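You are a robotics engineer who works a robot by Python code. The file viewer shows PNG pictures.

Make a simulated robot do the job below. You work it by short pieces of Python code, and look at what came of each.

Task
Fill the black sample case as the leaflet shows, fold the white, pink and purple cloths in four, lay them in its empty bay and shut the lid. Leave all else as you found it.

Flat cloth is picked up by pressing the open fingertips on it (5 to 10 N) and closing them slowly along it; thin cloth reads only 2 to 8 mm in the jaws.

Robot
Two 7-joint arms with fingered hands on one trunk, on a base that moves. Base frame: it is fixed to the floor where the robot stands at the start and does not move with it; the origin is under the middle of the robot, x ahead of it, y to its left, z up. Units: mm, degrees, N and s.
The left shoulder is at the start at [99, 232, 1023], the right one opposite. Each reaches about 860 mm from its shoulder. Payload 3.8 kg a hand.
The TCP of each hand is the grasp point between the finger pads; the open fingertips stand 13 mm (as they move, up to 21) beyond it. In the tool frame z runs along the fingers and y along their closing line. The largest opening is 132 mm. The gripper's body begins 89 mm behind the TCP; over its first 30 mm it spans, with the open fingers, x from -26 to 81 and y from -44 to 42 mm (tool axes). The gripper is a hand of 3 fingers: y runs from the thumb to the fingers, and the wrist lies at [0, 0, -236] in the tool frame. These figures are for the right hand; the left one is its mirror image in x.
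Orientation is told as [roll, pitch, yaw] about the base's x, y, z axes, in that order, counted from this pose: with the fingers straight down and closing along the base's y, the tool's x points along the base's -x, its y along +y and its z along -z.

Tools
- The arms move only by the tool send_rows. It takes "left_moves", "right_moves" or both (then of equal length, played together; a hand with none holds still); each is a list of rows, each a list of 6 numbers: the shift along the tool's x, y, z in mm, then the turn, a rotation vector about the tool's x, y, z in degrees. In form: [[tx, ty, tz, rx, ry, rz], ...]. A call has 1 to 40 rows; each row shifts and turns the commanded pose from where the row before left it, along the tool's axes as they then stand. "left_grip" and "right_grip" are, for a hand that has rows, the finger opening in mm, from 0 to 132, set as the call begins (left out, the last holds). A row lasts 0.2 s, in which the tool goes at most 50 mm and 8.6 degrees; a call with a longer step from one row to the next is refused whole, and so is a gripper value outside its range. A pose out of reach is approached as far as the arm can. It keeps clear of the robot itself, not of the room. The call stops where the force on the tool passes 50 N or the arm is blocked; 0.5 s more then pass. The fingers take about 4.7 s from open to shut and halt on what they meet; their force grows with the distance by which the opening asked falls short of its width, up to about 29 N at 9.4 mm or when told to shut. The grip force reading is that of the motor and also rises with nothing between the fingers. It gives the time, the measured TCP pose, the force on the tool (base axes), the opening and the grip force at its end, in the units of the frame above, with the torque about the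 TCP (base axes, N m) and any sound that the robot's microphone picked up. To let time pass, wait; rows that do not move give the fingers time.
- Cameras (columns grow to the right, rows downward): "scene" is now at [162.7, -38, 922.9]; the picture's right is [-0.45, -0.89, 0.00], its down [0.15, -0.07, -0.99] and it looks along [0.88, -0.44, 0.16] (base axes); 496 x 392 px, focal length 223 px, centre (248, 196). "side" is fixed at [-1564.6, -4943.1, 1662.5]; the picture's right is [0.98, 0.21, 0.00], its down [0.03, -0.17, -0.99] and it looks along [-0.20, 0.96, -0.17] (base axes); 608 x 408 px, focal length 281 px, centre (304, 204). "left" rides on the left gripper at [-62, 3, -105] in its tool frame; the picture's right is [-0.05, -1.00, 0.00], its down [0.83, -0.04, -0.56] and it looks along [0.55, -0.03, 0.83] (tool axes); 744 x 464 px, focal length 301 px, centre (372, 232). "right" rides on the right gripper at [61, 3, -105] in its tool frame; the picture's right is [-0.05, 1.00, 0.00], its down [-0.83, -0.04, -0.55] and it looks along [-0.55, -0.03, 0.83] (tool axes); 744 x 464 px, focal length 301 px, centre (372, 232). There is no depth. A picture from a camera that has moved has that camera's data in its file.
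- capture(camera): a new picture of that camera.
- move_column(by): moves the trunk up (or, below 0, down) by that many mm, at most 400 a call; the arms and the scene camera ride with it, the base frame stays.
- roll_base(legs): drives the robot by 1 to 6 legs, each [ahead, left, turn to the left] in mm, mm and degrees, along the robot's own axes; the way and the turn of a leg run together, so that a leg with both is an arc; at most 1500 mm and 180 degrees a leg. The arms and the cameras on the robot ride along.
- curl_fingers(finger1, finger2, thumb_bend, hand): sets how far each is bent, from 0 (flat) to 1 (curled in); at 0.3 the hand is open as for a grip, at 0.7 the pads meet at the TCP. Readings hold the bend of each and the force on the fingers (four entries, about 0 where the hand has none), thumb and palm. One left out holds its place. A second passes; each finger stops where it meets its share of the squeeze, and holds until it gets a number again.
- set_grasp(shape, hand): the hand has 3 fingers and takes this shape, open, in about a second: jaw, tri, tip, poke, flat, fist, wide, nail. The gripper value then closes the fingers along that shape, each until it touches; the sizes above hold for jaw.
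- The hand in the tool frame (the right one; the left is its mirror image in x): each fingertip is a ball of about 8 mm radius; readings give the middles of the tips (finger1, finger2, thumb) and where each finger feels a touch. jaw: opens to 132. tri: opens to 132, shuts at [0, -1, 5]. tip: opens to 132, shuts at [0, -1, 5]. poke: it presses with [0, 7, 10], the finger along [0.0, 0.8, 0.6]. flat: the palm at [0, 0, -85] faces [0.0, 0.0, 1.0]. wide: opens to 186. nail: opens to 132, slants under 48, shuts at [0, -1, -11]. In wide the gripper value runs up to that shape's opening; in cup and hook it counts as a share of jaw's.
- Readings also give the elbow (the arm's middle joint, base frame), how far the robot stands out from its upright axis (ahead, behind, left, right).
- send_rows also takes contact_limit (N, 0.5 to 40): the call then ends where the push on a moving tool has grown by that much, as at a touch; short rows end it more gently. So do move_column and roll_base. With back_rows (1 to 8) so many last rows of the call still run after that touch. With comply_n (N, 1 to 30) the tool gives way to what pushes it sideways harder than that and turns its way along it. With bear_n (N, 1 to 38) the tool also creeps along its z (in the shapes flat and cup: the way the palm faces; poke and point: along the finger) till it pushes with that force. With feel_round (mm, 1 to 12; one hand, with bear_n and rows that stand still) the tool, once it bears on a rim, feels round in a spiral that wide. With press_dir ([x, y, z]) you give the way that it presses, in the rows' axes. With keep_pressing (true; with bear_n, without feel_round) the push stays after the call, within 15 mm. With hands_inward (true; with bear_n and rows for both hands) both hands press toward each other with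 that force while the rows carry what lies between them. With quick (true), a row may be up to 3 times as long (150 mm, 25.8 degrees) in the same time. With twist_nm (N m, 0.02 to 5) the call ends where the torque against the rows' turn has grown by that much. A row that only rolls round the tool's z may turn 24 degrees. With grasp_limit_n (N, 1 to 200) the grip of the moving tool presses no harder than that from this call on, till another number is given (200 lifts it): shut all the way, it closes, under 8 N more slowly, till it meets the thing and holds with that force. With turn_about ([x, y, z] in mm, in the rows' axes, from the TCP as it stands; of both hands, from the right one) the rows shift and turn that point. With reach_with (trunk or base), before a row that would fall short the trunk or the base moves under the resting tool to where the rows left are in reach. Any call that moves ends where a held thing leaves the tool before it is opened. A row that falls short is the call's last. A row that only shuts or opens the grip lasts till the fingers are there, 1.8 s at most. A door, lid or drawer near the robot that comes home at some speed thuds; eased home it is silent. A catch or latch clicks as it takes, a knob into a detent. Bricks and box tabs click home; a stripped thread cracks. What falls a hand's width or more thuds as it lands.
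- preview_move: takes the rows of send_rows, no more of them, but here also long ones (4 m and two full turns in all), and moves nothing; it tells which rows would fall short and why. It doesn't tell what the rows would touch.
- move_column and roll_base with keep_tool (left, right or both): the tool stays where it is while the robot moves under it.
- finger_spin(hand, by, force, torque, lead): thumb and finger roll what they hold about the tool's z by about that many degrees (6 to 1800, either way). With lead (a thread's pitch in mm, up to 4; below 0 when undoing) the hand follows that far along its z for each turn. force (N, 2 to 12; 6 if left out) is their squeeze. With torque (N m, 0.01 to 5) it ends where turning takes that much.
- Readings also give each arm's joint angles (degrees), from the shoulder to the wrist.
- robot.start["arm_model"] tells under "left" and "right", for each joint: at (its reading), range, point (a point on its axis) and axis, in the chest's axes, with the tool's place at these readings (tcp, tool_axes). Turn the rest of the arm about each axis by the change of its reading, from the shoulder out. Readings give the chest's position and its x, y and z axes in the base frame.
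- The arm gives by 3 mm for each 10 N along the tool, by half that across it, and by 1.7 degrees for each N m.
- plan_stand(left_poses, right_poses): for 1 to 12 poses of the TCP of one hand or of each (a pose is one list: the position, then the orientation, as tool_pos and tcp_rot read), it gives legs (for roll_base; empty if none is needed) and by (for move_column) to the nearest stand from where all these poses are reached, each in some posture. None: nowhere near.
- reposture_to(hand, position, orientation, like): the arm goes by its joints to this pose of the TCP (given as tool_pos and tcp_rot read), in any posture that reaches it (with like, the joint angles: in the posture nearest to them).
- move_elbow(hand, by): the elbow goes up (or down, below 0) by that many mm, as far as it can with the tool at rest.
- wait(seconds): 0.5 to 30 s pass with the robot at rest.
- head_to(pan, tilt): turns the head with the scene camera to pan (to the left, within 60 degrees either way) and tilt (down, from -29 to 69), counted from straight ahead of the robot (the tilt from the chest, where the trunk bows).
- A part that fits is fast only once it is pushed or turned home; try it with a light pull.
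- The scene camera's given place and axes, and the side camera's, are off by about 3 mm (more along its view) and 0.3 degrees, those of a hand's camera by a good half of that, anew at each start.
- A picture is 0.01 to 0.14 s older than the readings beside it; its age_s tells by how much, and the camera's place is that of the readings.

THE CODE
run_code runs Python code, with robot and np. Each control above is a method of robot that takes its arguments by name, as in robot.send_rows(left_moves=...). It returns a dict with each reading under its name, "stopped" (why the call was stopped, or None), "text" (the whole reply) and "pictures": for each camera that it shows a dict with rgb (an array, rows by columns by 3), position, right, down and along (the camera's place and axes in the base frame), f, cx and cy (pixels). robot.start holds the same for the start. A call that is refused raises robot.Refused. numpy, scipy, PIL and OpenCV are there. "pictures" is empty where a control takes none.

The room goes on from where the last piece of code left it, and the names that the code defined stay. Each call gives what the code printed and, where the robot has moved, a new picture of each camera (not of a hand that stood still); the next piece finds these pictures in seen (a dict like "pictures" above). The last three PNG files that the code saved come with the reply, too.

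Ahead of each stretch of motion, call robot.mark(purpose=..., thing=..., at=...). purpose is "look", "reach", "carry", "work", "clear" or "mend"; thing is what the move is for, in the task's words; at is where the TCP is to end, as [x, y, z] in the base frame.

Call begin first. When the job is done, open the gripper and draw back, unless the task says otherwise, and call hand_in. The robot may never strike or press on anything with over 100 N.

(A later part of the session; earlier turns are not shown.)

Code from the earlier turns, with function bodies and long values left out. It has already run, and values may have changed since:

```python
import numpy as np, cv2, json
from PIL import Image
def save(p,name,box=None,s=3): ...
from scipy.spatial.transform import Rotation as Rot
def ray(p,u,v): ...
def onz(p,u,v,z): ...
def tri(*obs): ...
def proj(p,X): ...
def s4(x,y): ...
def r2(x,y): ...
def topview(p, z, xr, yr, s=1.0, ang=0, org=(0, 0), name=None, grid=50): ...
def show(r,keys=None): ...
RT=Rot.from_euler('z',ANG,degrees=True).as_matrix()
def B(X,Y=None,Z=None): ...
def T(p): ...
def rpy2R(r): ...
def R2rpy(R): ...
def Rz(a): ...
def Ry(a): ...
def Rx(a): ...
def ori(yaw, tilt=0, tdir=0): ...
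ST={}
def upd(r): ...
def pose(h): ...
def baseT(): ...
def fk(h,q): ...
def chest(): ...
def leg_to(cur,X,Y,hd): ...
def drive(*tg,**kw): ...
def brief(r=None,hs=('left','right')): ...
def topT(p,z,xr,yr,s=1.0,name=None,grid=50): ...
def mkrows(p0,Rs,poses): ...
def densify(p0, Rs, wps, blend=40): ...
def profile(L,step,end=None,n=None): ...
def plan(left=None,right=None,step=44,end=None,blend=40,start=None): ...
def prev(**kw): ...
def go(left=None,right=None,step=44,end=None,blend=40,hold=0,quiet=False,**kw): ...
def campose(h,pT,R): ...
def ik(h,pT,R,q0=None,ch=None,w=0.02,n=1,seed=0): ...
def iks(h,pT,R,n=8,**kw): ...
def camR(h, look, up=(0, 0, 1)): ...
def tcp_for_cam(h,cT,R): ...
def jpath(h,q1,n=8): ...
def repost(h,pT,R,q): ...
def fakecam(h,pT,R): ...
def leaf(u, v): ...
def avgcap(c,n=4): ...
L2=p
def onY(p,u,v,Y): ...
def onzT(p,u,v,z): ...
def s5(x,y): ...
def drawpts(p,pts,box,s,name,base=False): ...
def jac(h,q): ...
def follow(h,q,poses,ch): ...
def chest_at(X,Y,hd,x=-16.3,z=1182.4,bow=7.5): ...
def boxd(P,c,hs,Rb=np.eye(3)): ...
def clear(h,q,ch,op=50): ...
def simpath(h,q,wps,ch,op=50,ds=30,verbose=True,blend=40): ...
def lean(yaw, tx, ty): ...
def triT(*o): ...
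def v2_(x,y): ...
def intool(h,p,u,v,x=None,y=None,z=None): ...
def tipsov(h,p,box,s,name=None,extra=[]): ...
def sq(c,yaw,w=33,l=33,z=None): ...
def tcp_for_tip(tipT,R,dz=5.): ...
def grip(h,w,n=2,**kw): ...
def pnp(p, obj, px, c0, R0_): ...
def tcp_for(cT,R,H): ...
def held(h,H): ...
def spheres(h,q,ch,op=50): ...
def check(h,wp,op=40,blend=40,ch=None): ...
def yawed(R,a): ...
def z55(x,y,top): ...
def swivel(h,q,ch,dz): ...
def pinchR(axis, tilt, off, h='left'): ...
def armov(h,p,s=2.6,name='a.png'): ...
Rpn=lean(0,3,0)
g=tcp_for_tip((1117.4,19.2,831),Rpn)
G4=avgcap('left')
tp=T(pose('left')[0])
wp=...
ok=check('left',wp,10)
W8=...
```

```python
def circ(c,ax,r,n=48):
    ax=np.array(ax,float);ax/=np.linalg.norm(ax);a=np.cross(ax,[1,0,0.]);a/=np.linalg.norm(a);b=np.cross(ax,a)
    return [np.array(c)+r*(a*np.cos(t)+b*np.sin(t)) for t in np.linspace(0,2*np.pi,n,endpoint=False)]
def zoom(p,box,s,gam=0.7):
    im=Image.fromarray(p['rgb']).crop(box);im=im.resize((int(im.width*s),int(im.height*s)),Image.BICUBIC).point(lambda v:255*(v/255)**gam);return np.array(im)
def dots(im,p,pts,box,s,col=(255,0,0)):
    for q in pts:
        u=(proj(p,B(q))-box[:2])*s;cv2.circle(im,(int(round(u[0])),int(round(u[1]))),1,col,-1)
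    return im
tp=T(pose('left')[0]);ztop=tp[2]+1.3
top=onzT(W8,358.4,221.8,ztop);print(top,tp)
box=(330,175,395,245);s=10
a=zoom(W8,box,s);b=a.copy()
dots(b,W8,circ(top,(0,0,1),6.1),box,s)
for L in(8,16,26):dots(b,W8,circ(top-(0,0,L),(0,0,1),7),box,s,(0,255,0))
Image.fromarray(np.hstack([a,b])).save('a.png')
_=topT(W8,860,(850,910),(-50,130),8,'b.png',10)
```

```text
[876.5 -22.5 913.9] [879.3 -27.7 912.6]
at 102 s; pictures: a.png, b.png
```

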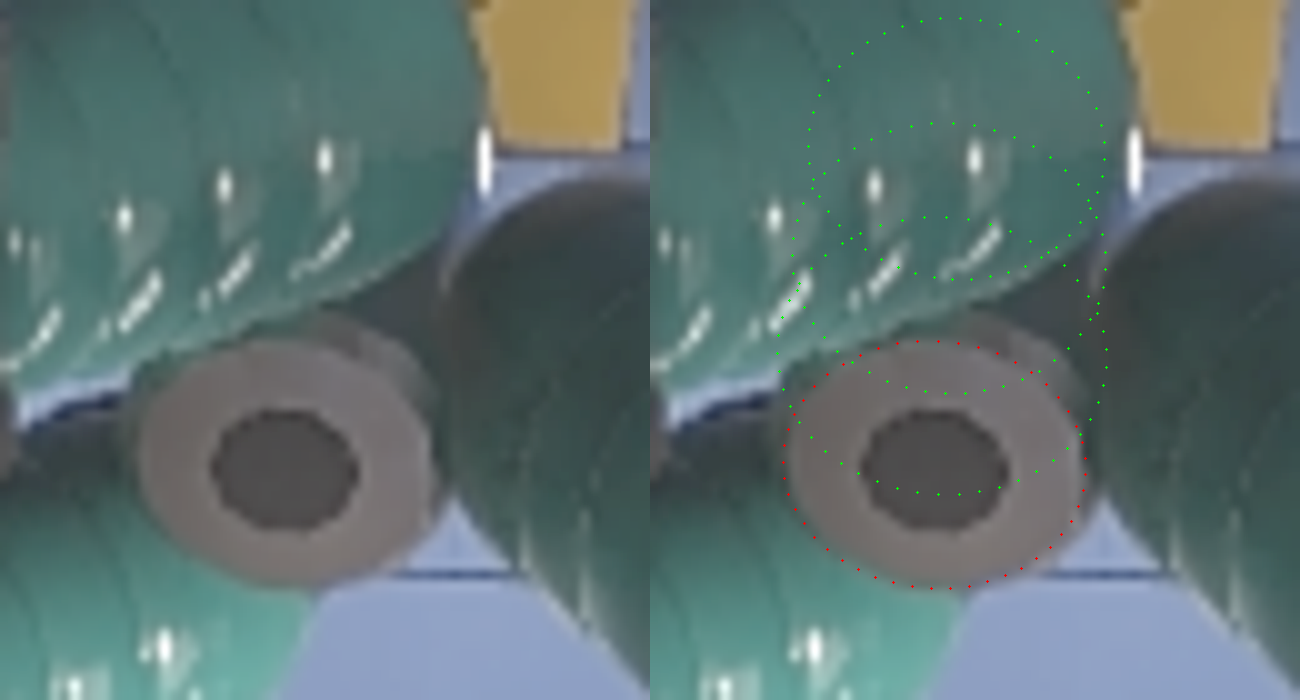

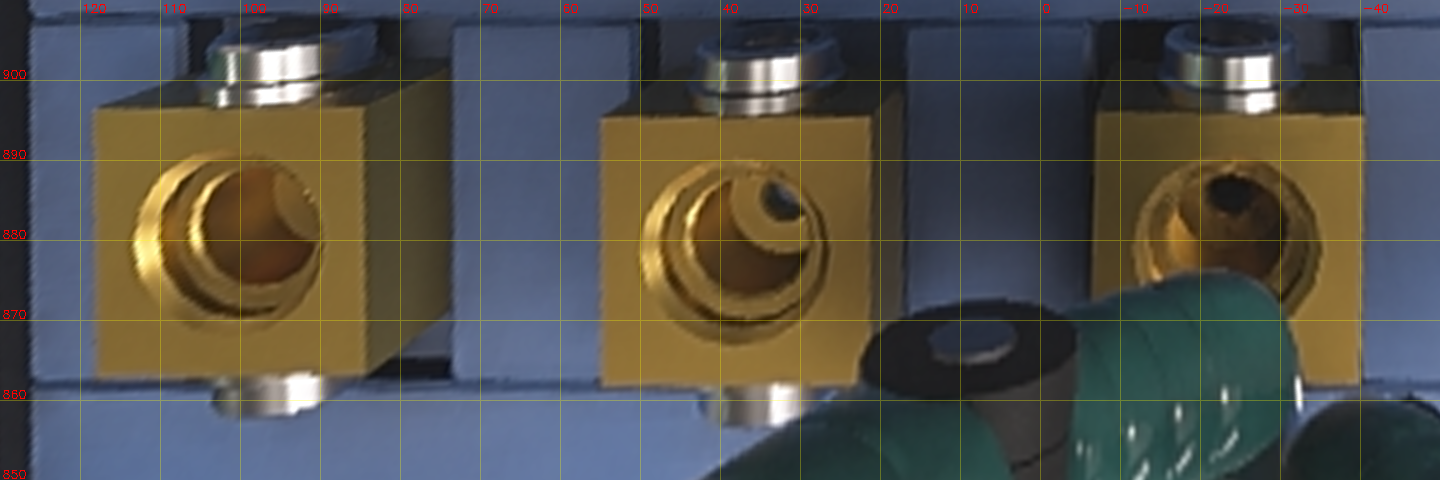

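```python
def hold_axis(h,topT_,axis):
    # in-hand frame of a round part: origin at its top, z along its axis (up)
    tp,tR=pose(h);a=np.array(axis,float);a/=np.linalg.norm(a);Rr=Rot.align_vectors([a],[[0,0,1.]])[0].as_matrix()
    return (tR.T@(B(topT_)-tp),tR.T@RT@Rr)
HP=hold_axis('left',top,(0,0.06,1));Rq=RT@HP[1].T;print(R2rpy(RT.T@Rq))
r=go(left=[(tcp_for((879,-23.6,892),Rq,HP),Rq,4),(tcp_for((879,-23.6,870),Rq,HP),None)],step=6,end=3,contact_limit=2.5,quiet=True)
print(r['stopped'] is not None,held('left',HP),T(ST['left_ft_force']),ST['left_finger forces'],ST['left_fingertips'],r.get('left_touch'))
W9=avgcap('left');Image.fromarray(zoom(W9,(280,110,470,280),5)).save('a.png')
```

```text
[3.4 3.3 0.1]
True (array([879.3, -23.1, 884.6]), array([-0.1, -0.4,  0. ])) [ 0.3 -0.1  1.4] [3.4, 6.9, 0.0, 0.1, 5.4, 0.1] [[-12.3, 6.6, 4.9], [12.0, 12.4, 4.2], [0.2, -9.5, 3.8]] [[-5.2, 5.8, 4.9], [6.1, 8.5, 4.4], [0.5, -3.0, 4.3]]
at 104 s; pictures: scene, left, side, a.png
```

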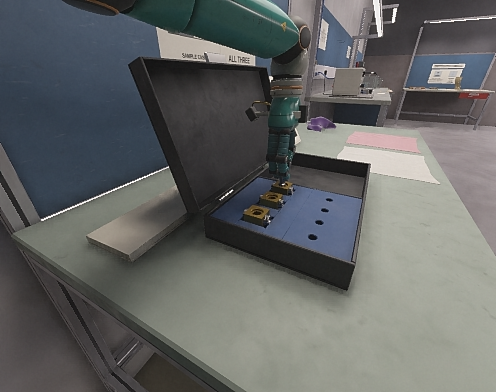

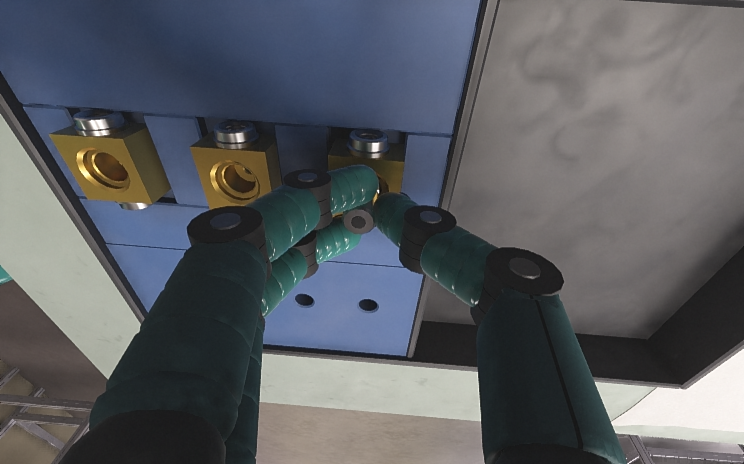

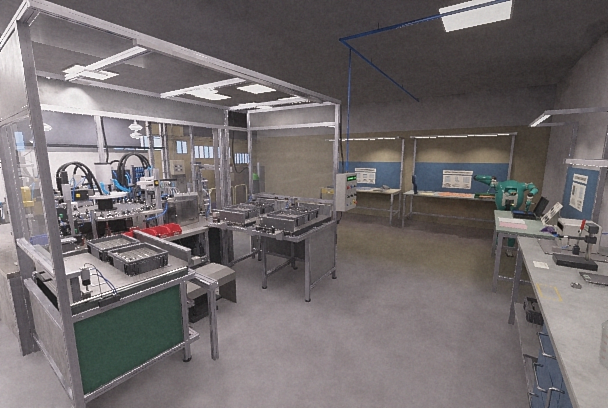

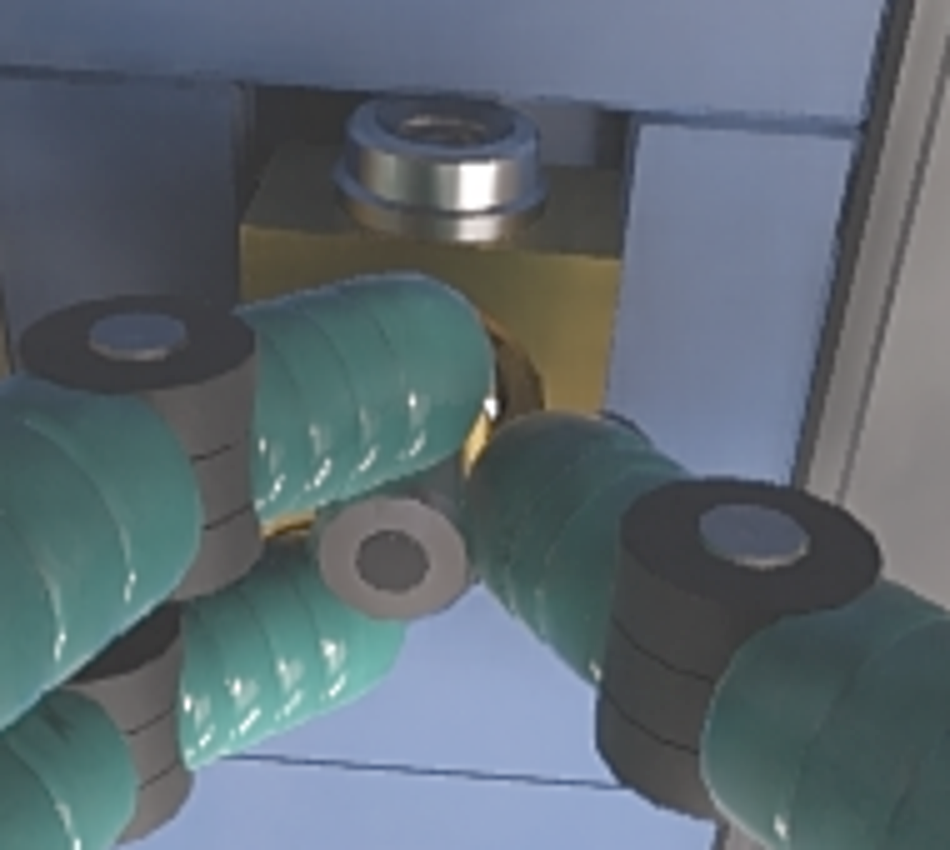

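```python
sc=avgcap('scene',6);box=(262,165,306,205)
Image.fromarray(zoom(sc,box,20)).save('a.png')
_=topT(W9,860,(850,910),(-50,130),8,'b.png',10)
print(onzT(W9,358.4,221.8,884.6))
```

```text
[878.8 -23.2 884.6]
at 104 s; pictures: a.png, b.png
```

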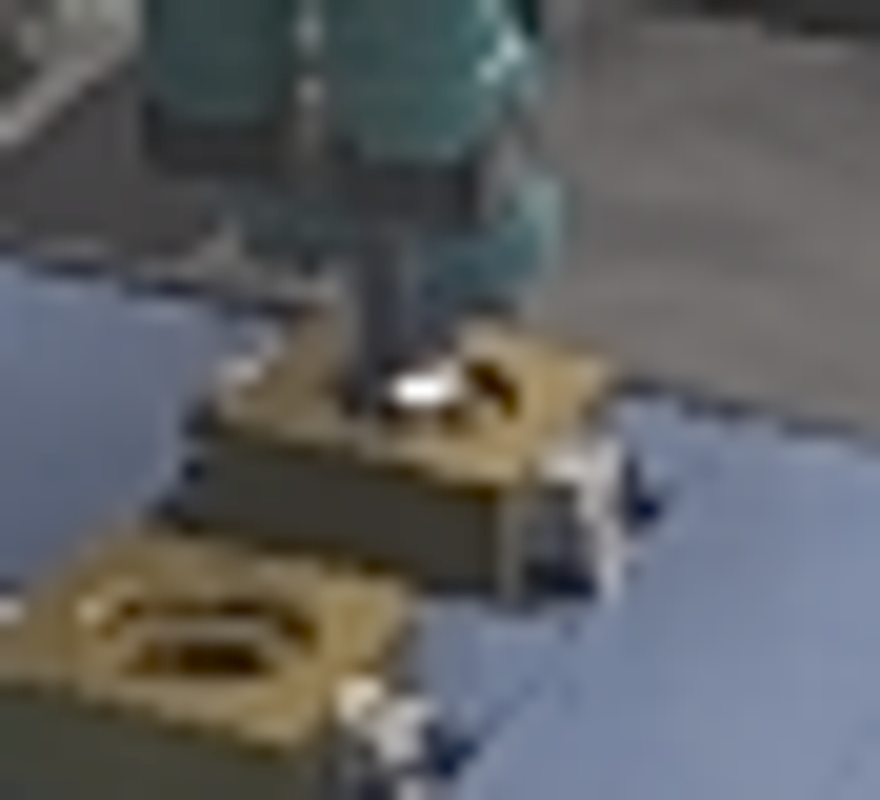

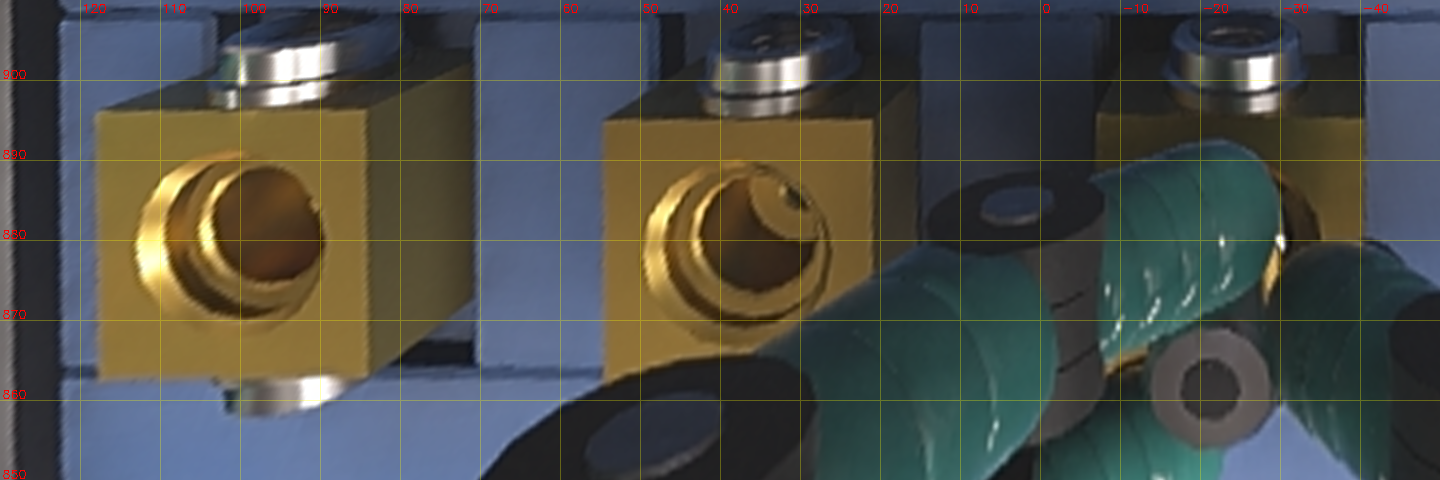

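```python
def downdir(h): return [float(x) for x in pose(h)[1].T@np.array([0,0,-1.])]
robot.mark(purpose="work",thing="first pin",at=list(B(tcp_for((879,-23.6,872),Rq,HP))))
r=upd(robot.send_rows(left_moves=[[0.]*6]*3,bear_n=5,feel_round=2.5,press_dir=downdir('left')));brief(r,['left'])
print(held('left',HP),ST['left_fingertips'])
W9=avgcap('left');Image.fromarray(zoom(W9,(280,110,470,280),5)).save('a.png')
```

```text
t 121.4 stopped None [('left_mean force', [-0.04, 0.12, 2.93]), ('left_touch', [[-5.8, 6.0, 3.3], [7.3, 7.9, 4.2], [0.8, -1.5, 4.4]]), ('right_mean force', [-0.14, -0.15, -0.14]), ("left joints allow a turn about the tool's z of", [190.0, -150.0]), ('the left tool went since the first touch', [0.8, 1.4, -1.4])]
left T [881.6 -27.  881.1] rpyT [3.8 3.2 0.2] F [-0.2  0.  -0.3] open 2.5 gf 5.4 ff [5.8, 6.8, 0.1, 0.1, 4.0, 0.1] q [88.0, 28.6, -78.8, 30.7, -82.1, 83.8, 18.7] elb [ 963.6  245.1 1160.1]
(array([878.8, -21.9, 882.7]), array([ 0.4, -0.1,  0.1])) [[-12.3, 6.6, 4.9], [12.6, 10.6, 5.1], [0.2, -9.5, 3.8]]
at 121 s; pictures: scene, side, a.png
```

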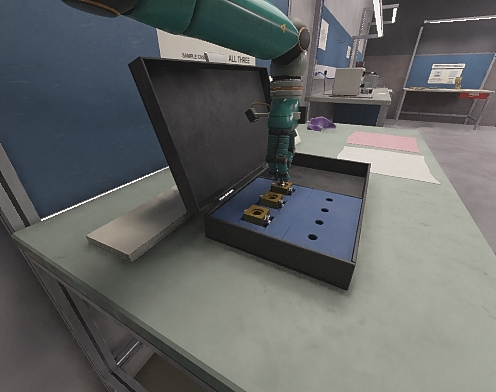

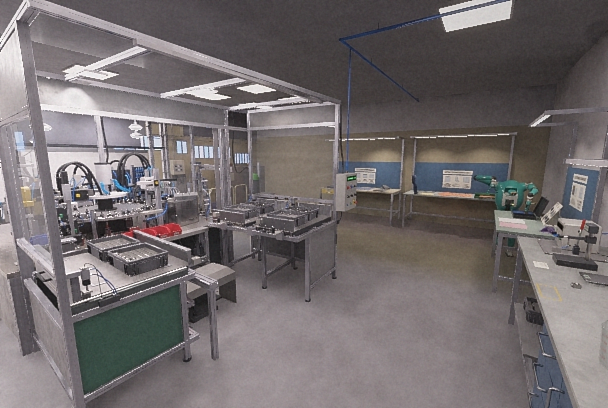

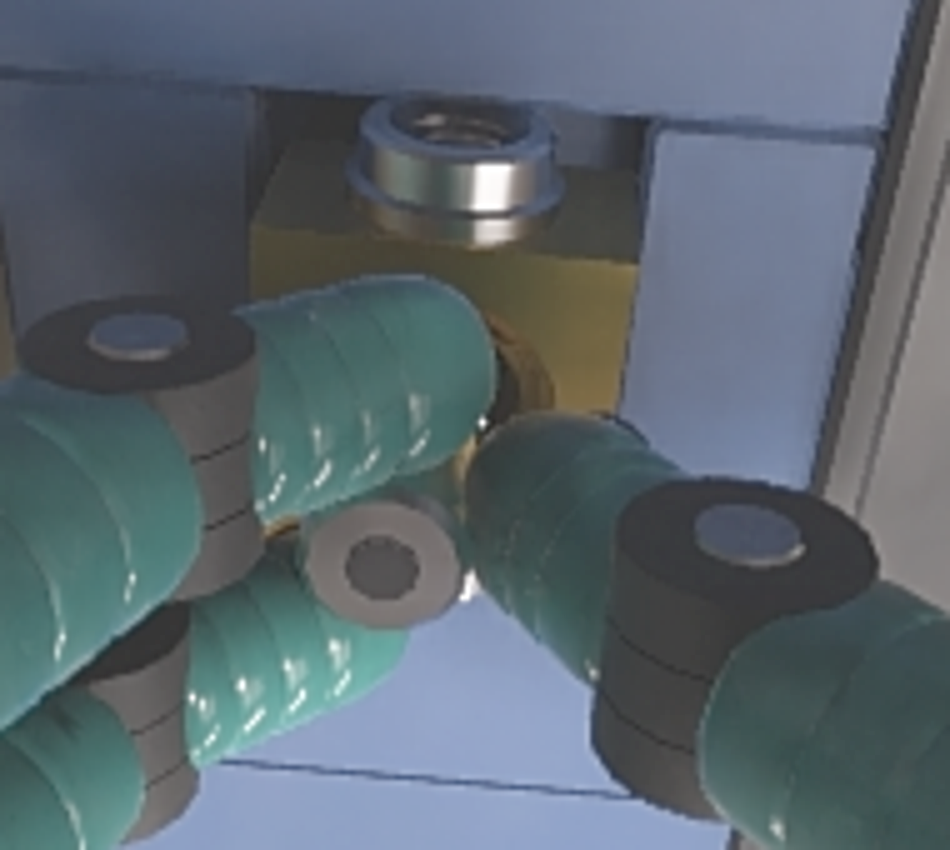

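```python
print('top',onzT(W9,356.4,223.6,884))
sc=avgcap('scene',6);box=(262,165,306,205)
a=zoom(sc,box,16)
box2=(335,160,405,240);b=zoom(W9,box2,8)
dots(b,W9,circ((879,-23.7,860.5),(0,0,1),11.7),box2,8);dots(b,W9,circ((879,-23.7,856),(0,0,1),7.1),box2,8,(0,255,0))
Image.fromarray(np.hstack([a,b])).save('a.png')
_=topT(W9,857,(860,900),(-45,0),20,'b.png',5)
```

```text
top [878.8 -21.2 884. ]
at 121 s; pictures: a.png, b.png
```

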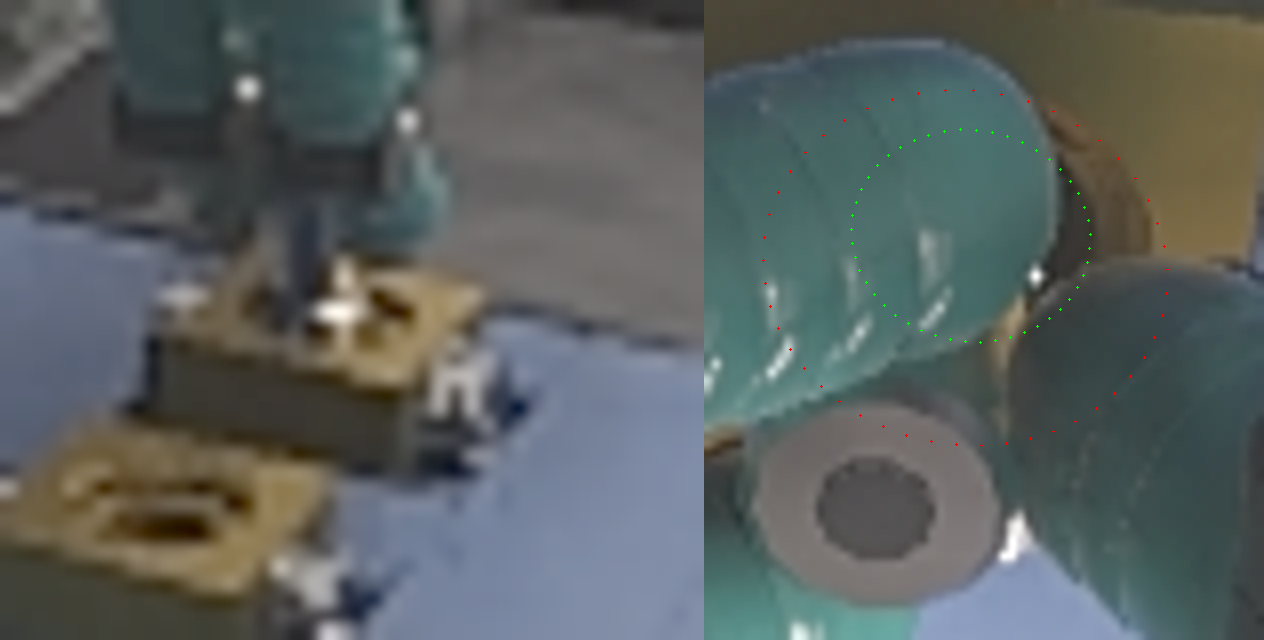

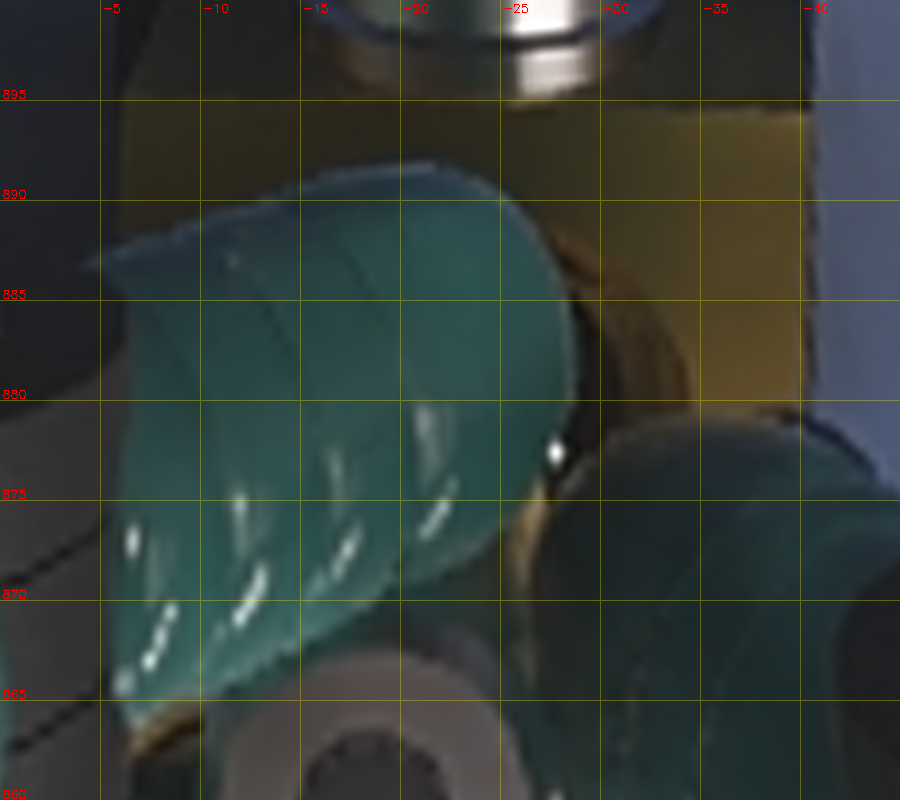

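```python
HP=hold_axis('left',(878.8,-21.2,884),(0,0,1));Rq=RT@HP[1].T
r=go(left=[(tcp_for((878.9,-22.3,886.5),Rq,HP),Rq,0.5),(tcp_for((878.9,-23.4,886),Rq,HP),Rq,0.5),(tcp_for((878.9,-23.4,872),Rq,HP),None)],step=2,end=2,contact_limit=3,quiet=True)
print(r['stopped'] is not None,held('left',HP),T(ST['left_ft_force']),ST['left_finger forces'],ST['left_fingertips'],r.get('left_touch'))
W9=avgcap('left');sc=avgcap('scene',6)
Image.fromarray(np.hstack([zoom(sc,box,16),zoom(W9,box2,8)])).save('a.png')
_=topT(W9,857,(860,900),(-45,0),20,'b.png',5)
```

```text
True (array([877.9, -23.3, 875.2]), array([-0.1, -0. ,  0. ])) [-0.2  0.2  0.1] [5.8, 7.2, 0.0, 0.0, 5.9, 0.0] [[-12.1, 4.9, 4.8], [12.6, 10.6, 5.1], [0.4, -9.2, 3.0]] [[-5.7, 6.3, 3.4], [7.4, 7.6, 3.9], [-1.2, -2.2, 4.6]]
at 124 s; pictures: scene, left, side, a.png, b.png
```

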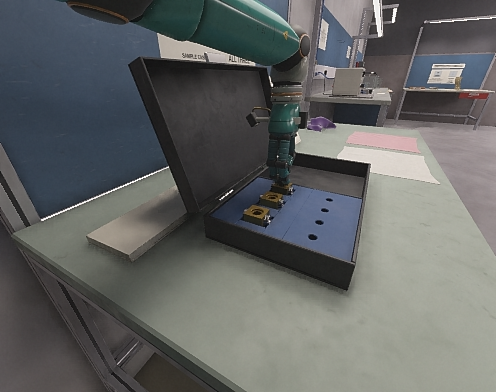

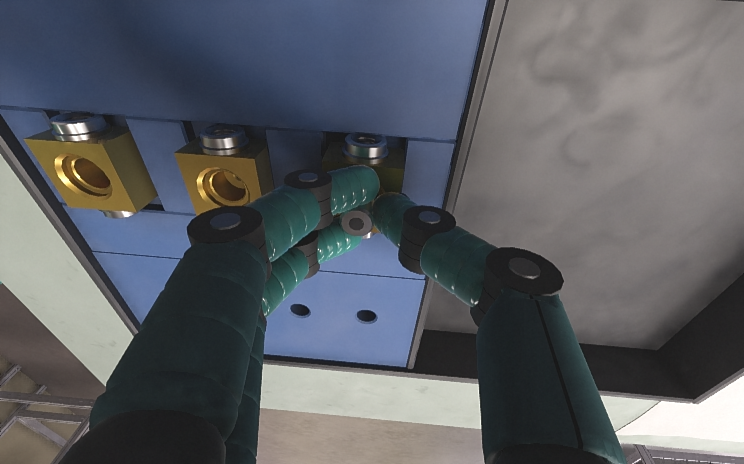

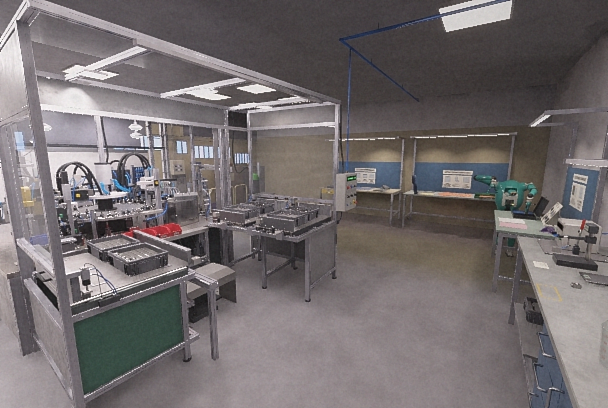

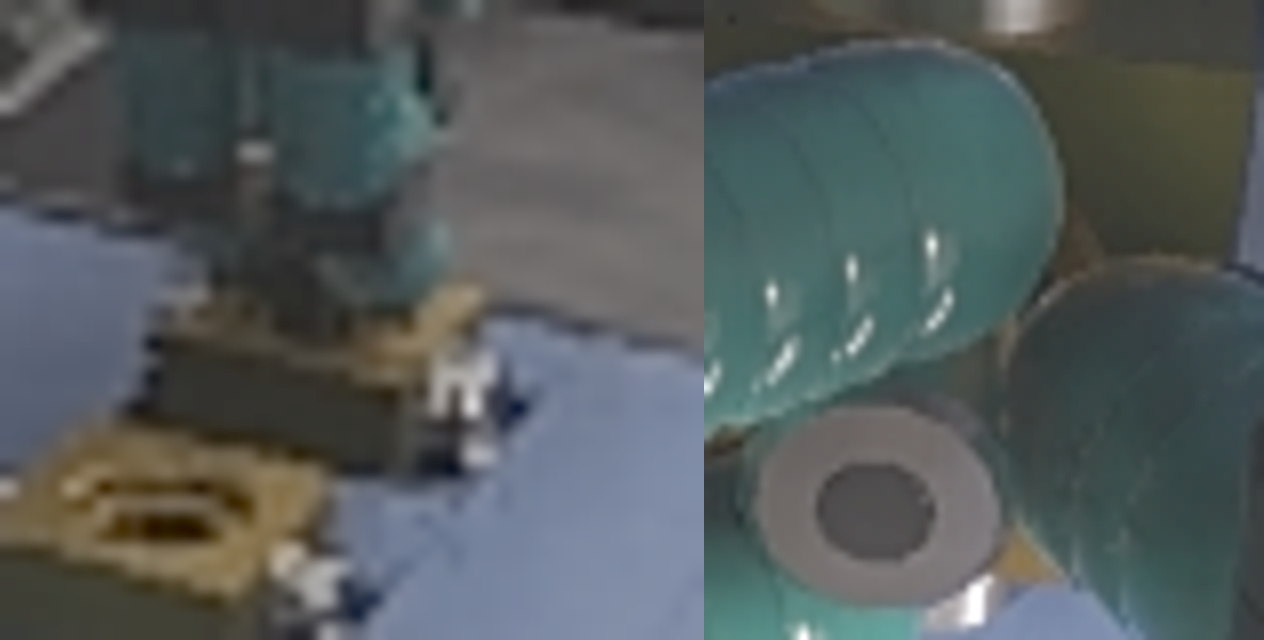

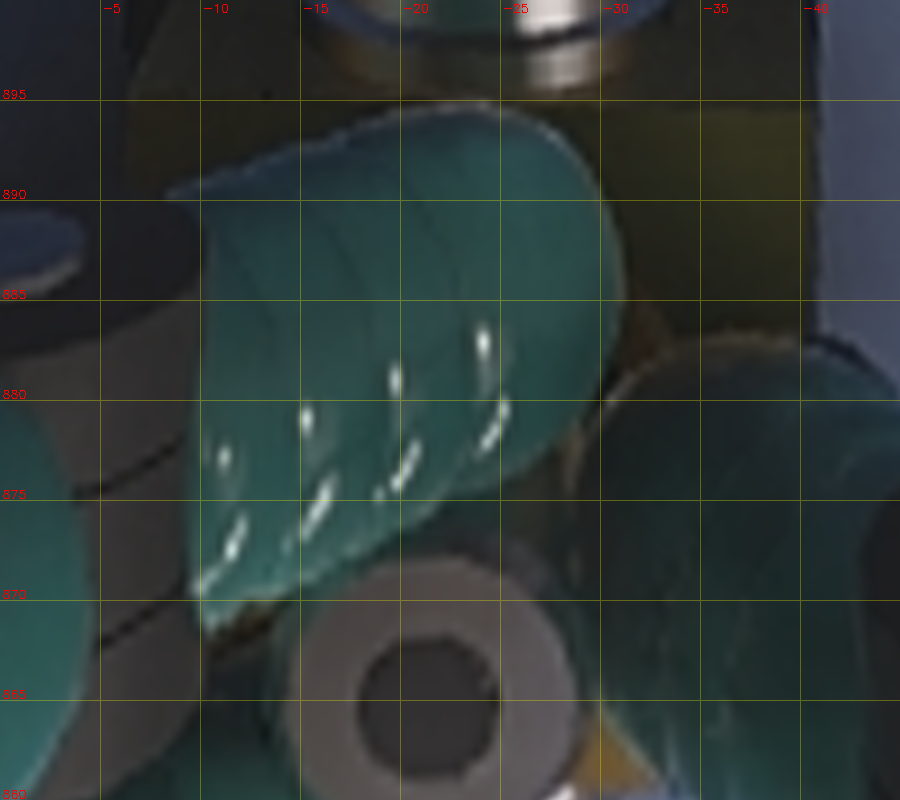

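```python
tp=T(pose('left')[0])
robot.mark(purpose="clear",thing="first pin",at=list(B(tp+(0,10,38))))
r=upd(robot.send_rows(left_moves=[[0,0,-0.5,0,0,0]],left_grip=24));print(r['text'][-300:])
r=go(left=[(tp+(0,2,25),None,10),(tp+(0,12,38),lean(0,3,0))],step=25)
W10=avgcap('left');Image.fromarray(zoom(W10,(200,80,470,250),5)).save('a.png')
```

```text
, -150.0]
trunk travel left (down, up): [-481.0, 1.0]
robot x, y, heading: [857.4, 299.3, -111.2]
stands out: [690.0, 280.0, 330.0, 570.0]
chest position: [864.0, 316.2, 1182.7]
chest axes: [[-0.3579, -0.9251, -0.1268], [0.9326, -0.3608, 0.0], [-0.0457, -0.1182, 0.9919]]
head pan, tilt: [28.0, 28.0]
t 126.8 stopped None [("left joints allow a turn about the tool's z of", [200.0, -140.0])]
left T [881.  -17.1 910.4] rpyT [0.  3.2 0. ] F [-0.   0.1  0. ] open 23.2 gf 0.0 ff [0.1, 0.0, 0.1, 0.1, 0.1, 0.0] q [88.7, 38.6, -78.8, 50.9, -83.6, 81.2, 29.4] elb [1016.2  253.5 1182. ]
at 127 s; pictures: scene, left, side, a.png
```

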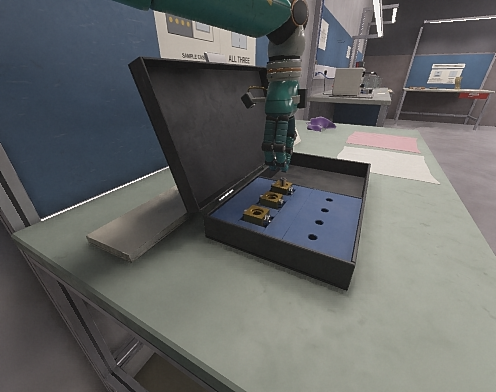

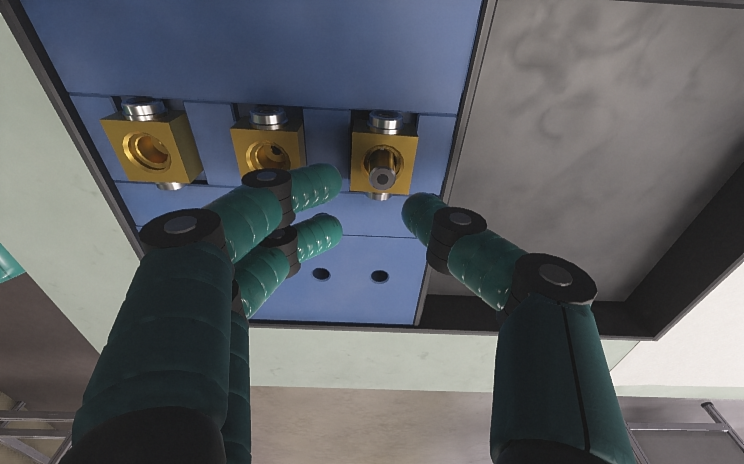

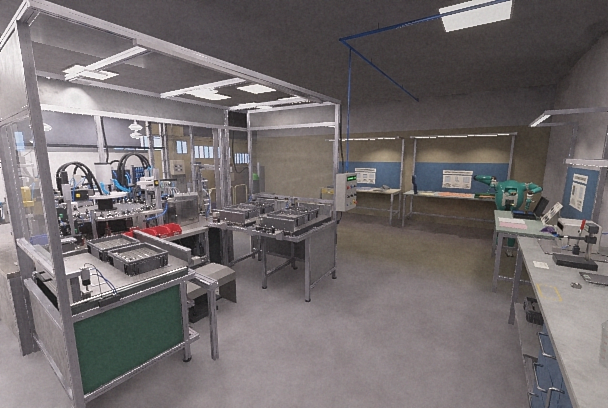

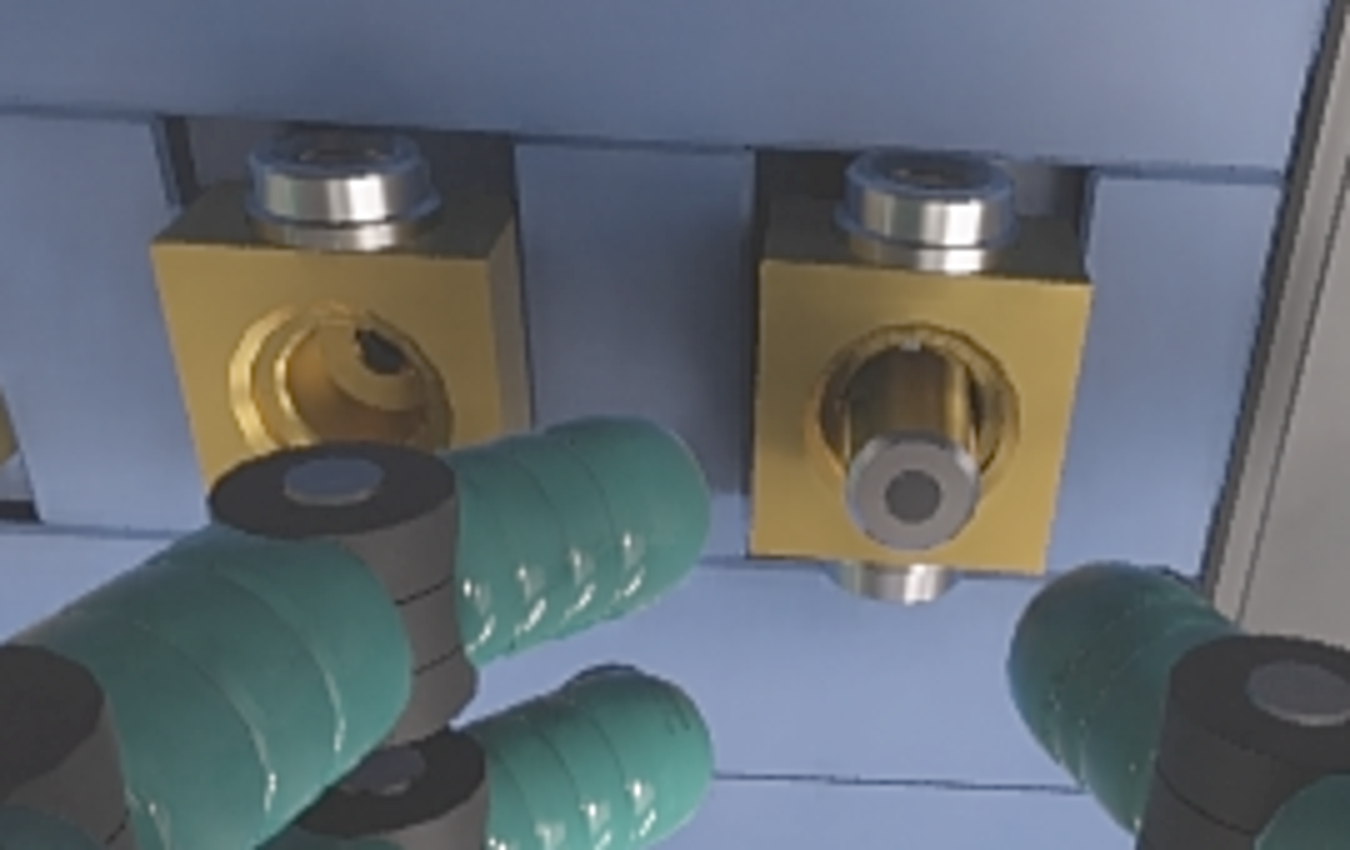

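```python
def onX(p,u,v,X):
    o,d=ray(p,u,v);o=T(o);d=T(d);return o+d*(X-o[0])/d[0]
cs=[onzT(W10,200+x/5,80+y/5,860.5) for x,y in[(762,263),(1091,285),(1044,572),(751,554)]];c=np.mean(cs,0);print(np.array(cs),c)
print('pin top',onX(W10,200+913/5,80+496/5,c[0]))
print('floor hole',onX(W8,280+425/5,90+292/5,879.0))
# floor ring of the middle valve
_=topT(W10,846,(850,910),(-50,70),10,'a.png',10)
im=Image.fromarray(L2['rgb']).rotate(180).crop((100,320,330,464)).resize((1380,864),Image.LANCZOS);im.save('b.png')
```

```text
[[896.6  -6.5 860.5]
 [896.1 -39.9 860.5]
 [862.8 -39.2 860.5]
 [863.3  -5.7 860.5]] [879.7 -22.8 860.5]
pin top [879.7 -22.6 876.6]
floor hole [879.  -23.4 842. ]
at 127 s; pictures: a.png, b.png
```

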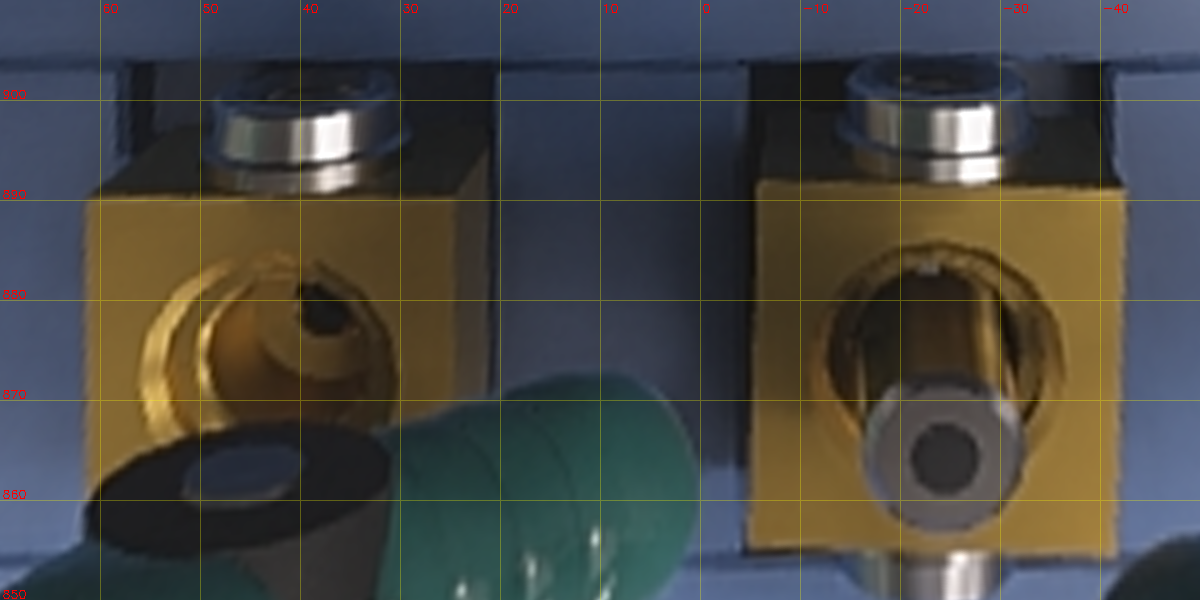

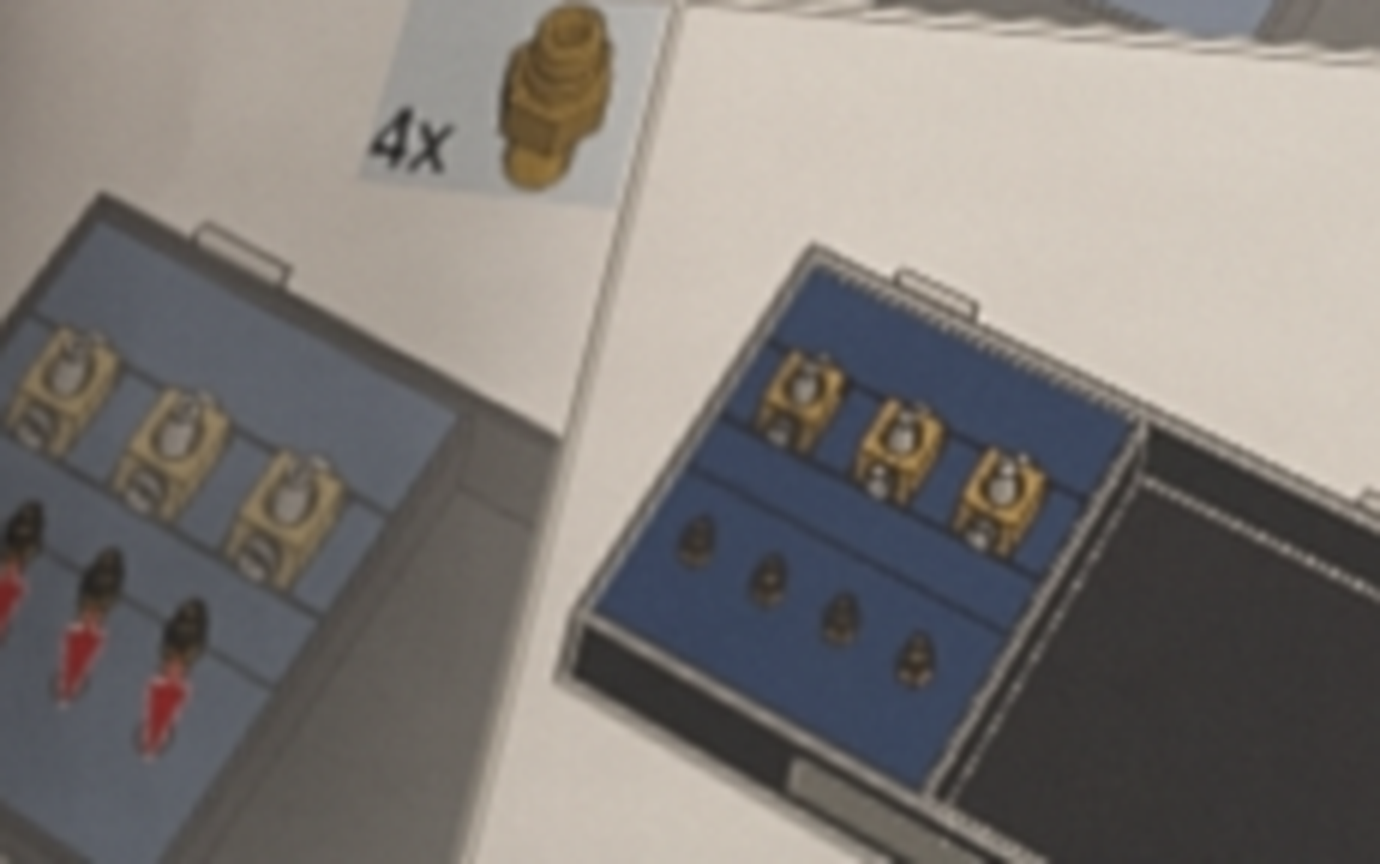

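```python
def thumb_tcp(h,tipT,R):
    t=np.array([0,-(ST[h+'_opening']/2+8.3),4.3]);return np.array(tipT,float)-T(R@t)
Rw=lean(0,3,0)
robot.mark(purpose="work",thing="first pin",at=list(B(thumb_tcp('left',(879.6,-22.7,880),Rw))))
r=go(left=[(thumb_tcp('left',(879.6,-22.7,892),Rw),Rw,4),(thumb_tcp('left',(879.6,-22.7,875),Rw),None)],step=5,end=3,contact_limit=12)
print('thumb centre',T(pose('left')[0]+pose('left')[1]@np.array(ST['left_fingertips'][2])))
W11=avgcap('left');Image.fromarray(zoom(W11,(280,110,500,280),5)).save('a.png')
```

```text
t 129.0 stopped None [('left_touch', [None, None, [-3.8, -22.1, 12.0]]), ("left joints allow a turn about the tool's z of", [200.0, -140.0])]
left T [880.3  -4.2 885.6] rpyT [-0.6  2.9  0.1] F [ 1.5 -1.  11.8] open 25.1 gf 0.1 ff [0.0, 0.1, 0.1, 0.1, 11.6, 0.1] q [86.1, 40.4, -79.6, 56.7, -85.3, 77.9, 33.1] elb [1029.1  258.7 1171.9]
thumb centre [879.9 -24.3 882.6]
at 129 s; pictures: scene, left, side, a.png
```

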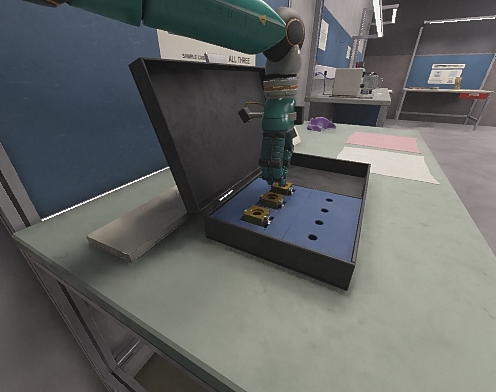

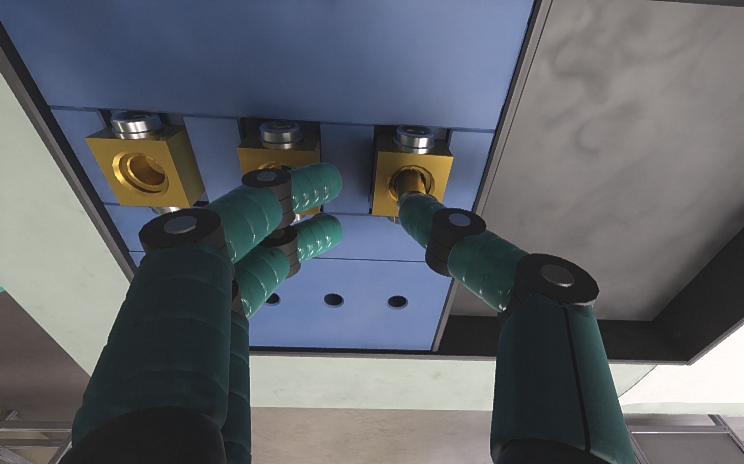

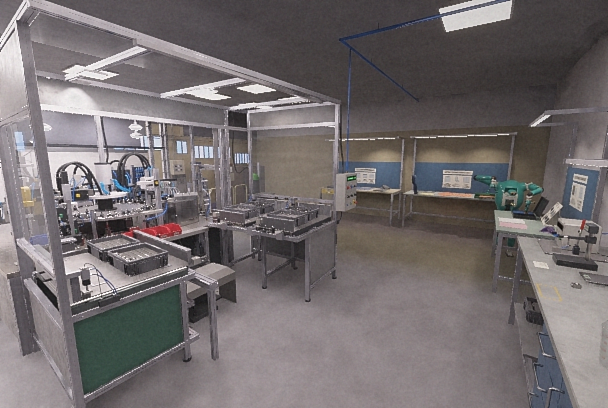

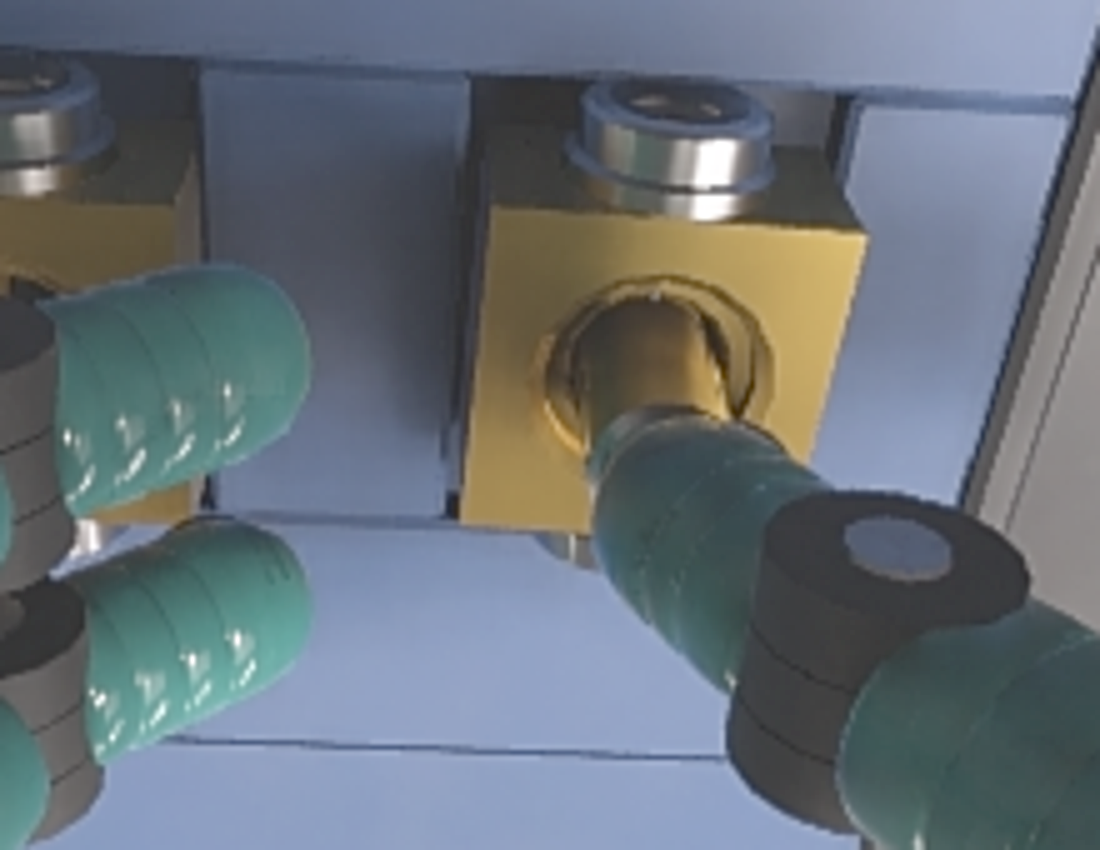

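```python
R=pose('left')[1];d=R.T@B(0,0.35,-1.6)
r=upd(robot.send_rows(left_moves=[[float(x) for x in d]+[0,0,0]]*8,contact_limit=16));brief(r,['left'])
print('thumb centre',T(pose('left')[0]+pose('left')[1]@np.array(ST['left_fingertips'][2])))
W11=avgcap('left');Image.fromarray(zoom(W11,(280,110,500,280),4)).save('a.png')
```

```text
t 131.1 stopped stopped in row 8 (left hand): the force on the tool changed by as much as was asked; the commanded pose now lies on the row's line, as far along as the tool got [('left_touch', [None, None, [-0.6, -22.7, 14.0]]), ("left joints allow a turn about the tool's z of", [200.0, -140.0]), ('stopped in row 8 (left hand)', "the force on the tool changed by as much as was asked; the commanded pose now lies on the row's line, as far along as the tool got")]
left T [880.3  -5.  885.3] rpyT [-1.1  2.9  0.1] F [-0.2 -0.1  1.4] open 22.0 gf 0.1 ff [0.0, 0.1, 0.0, 0.0, 1.8, 0.0] q [86.2, 41.0, -79.6, 57.8, -85.6, 77.4, 33.7] elb [1032.3  258.7 1171.9]
thumb centre [880.  -30.4 880. ]
at 131 s; pictures: scene, left, side, a.png
```

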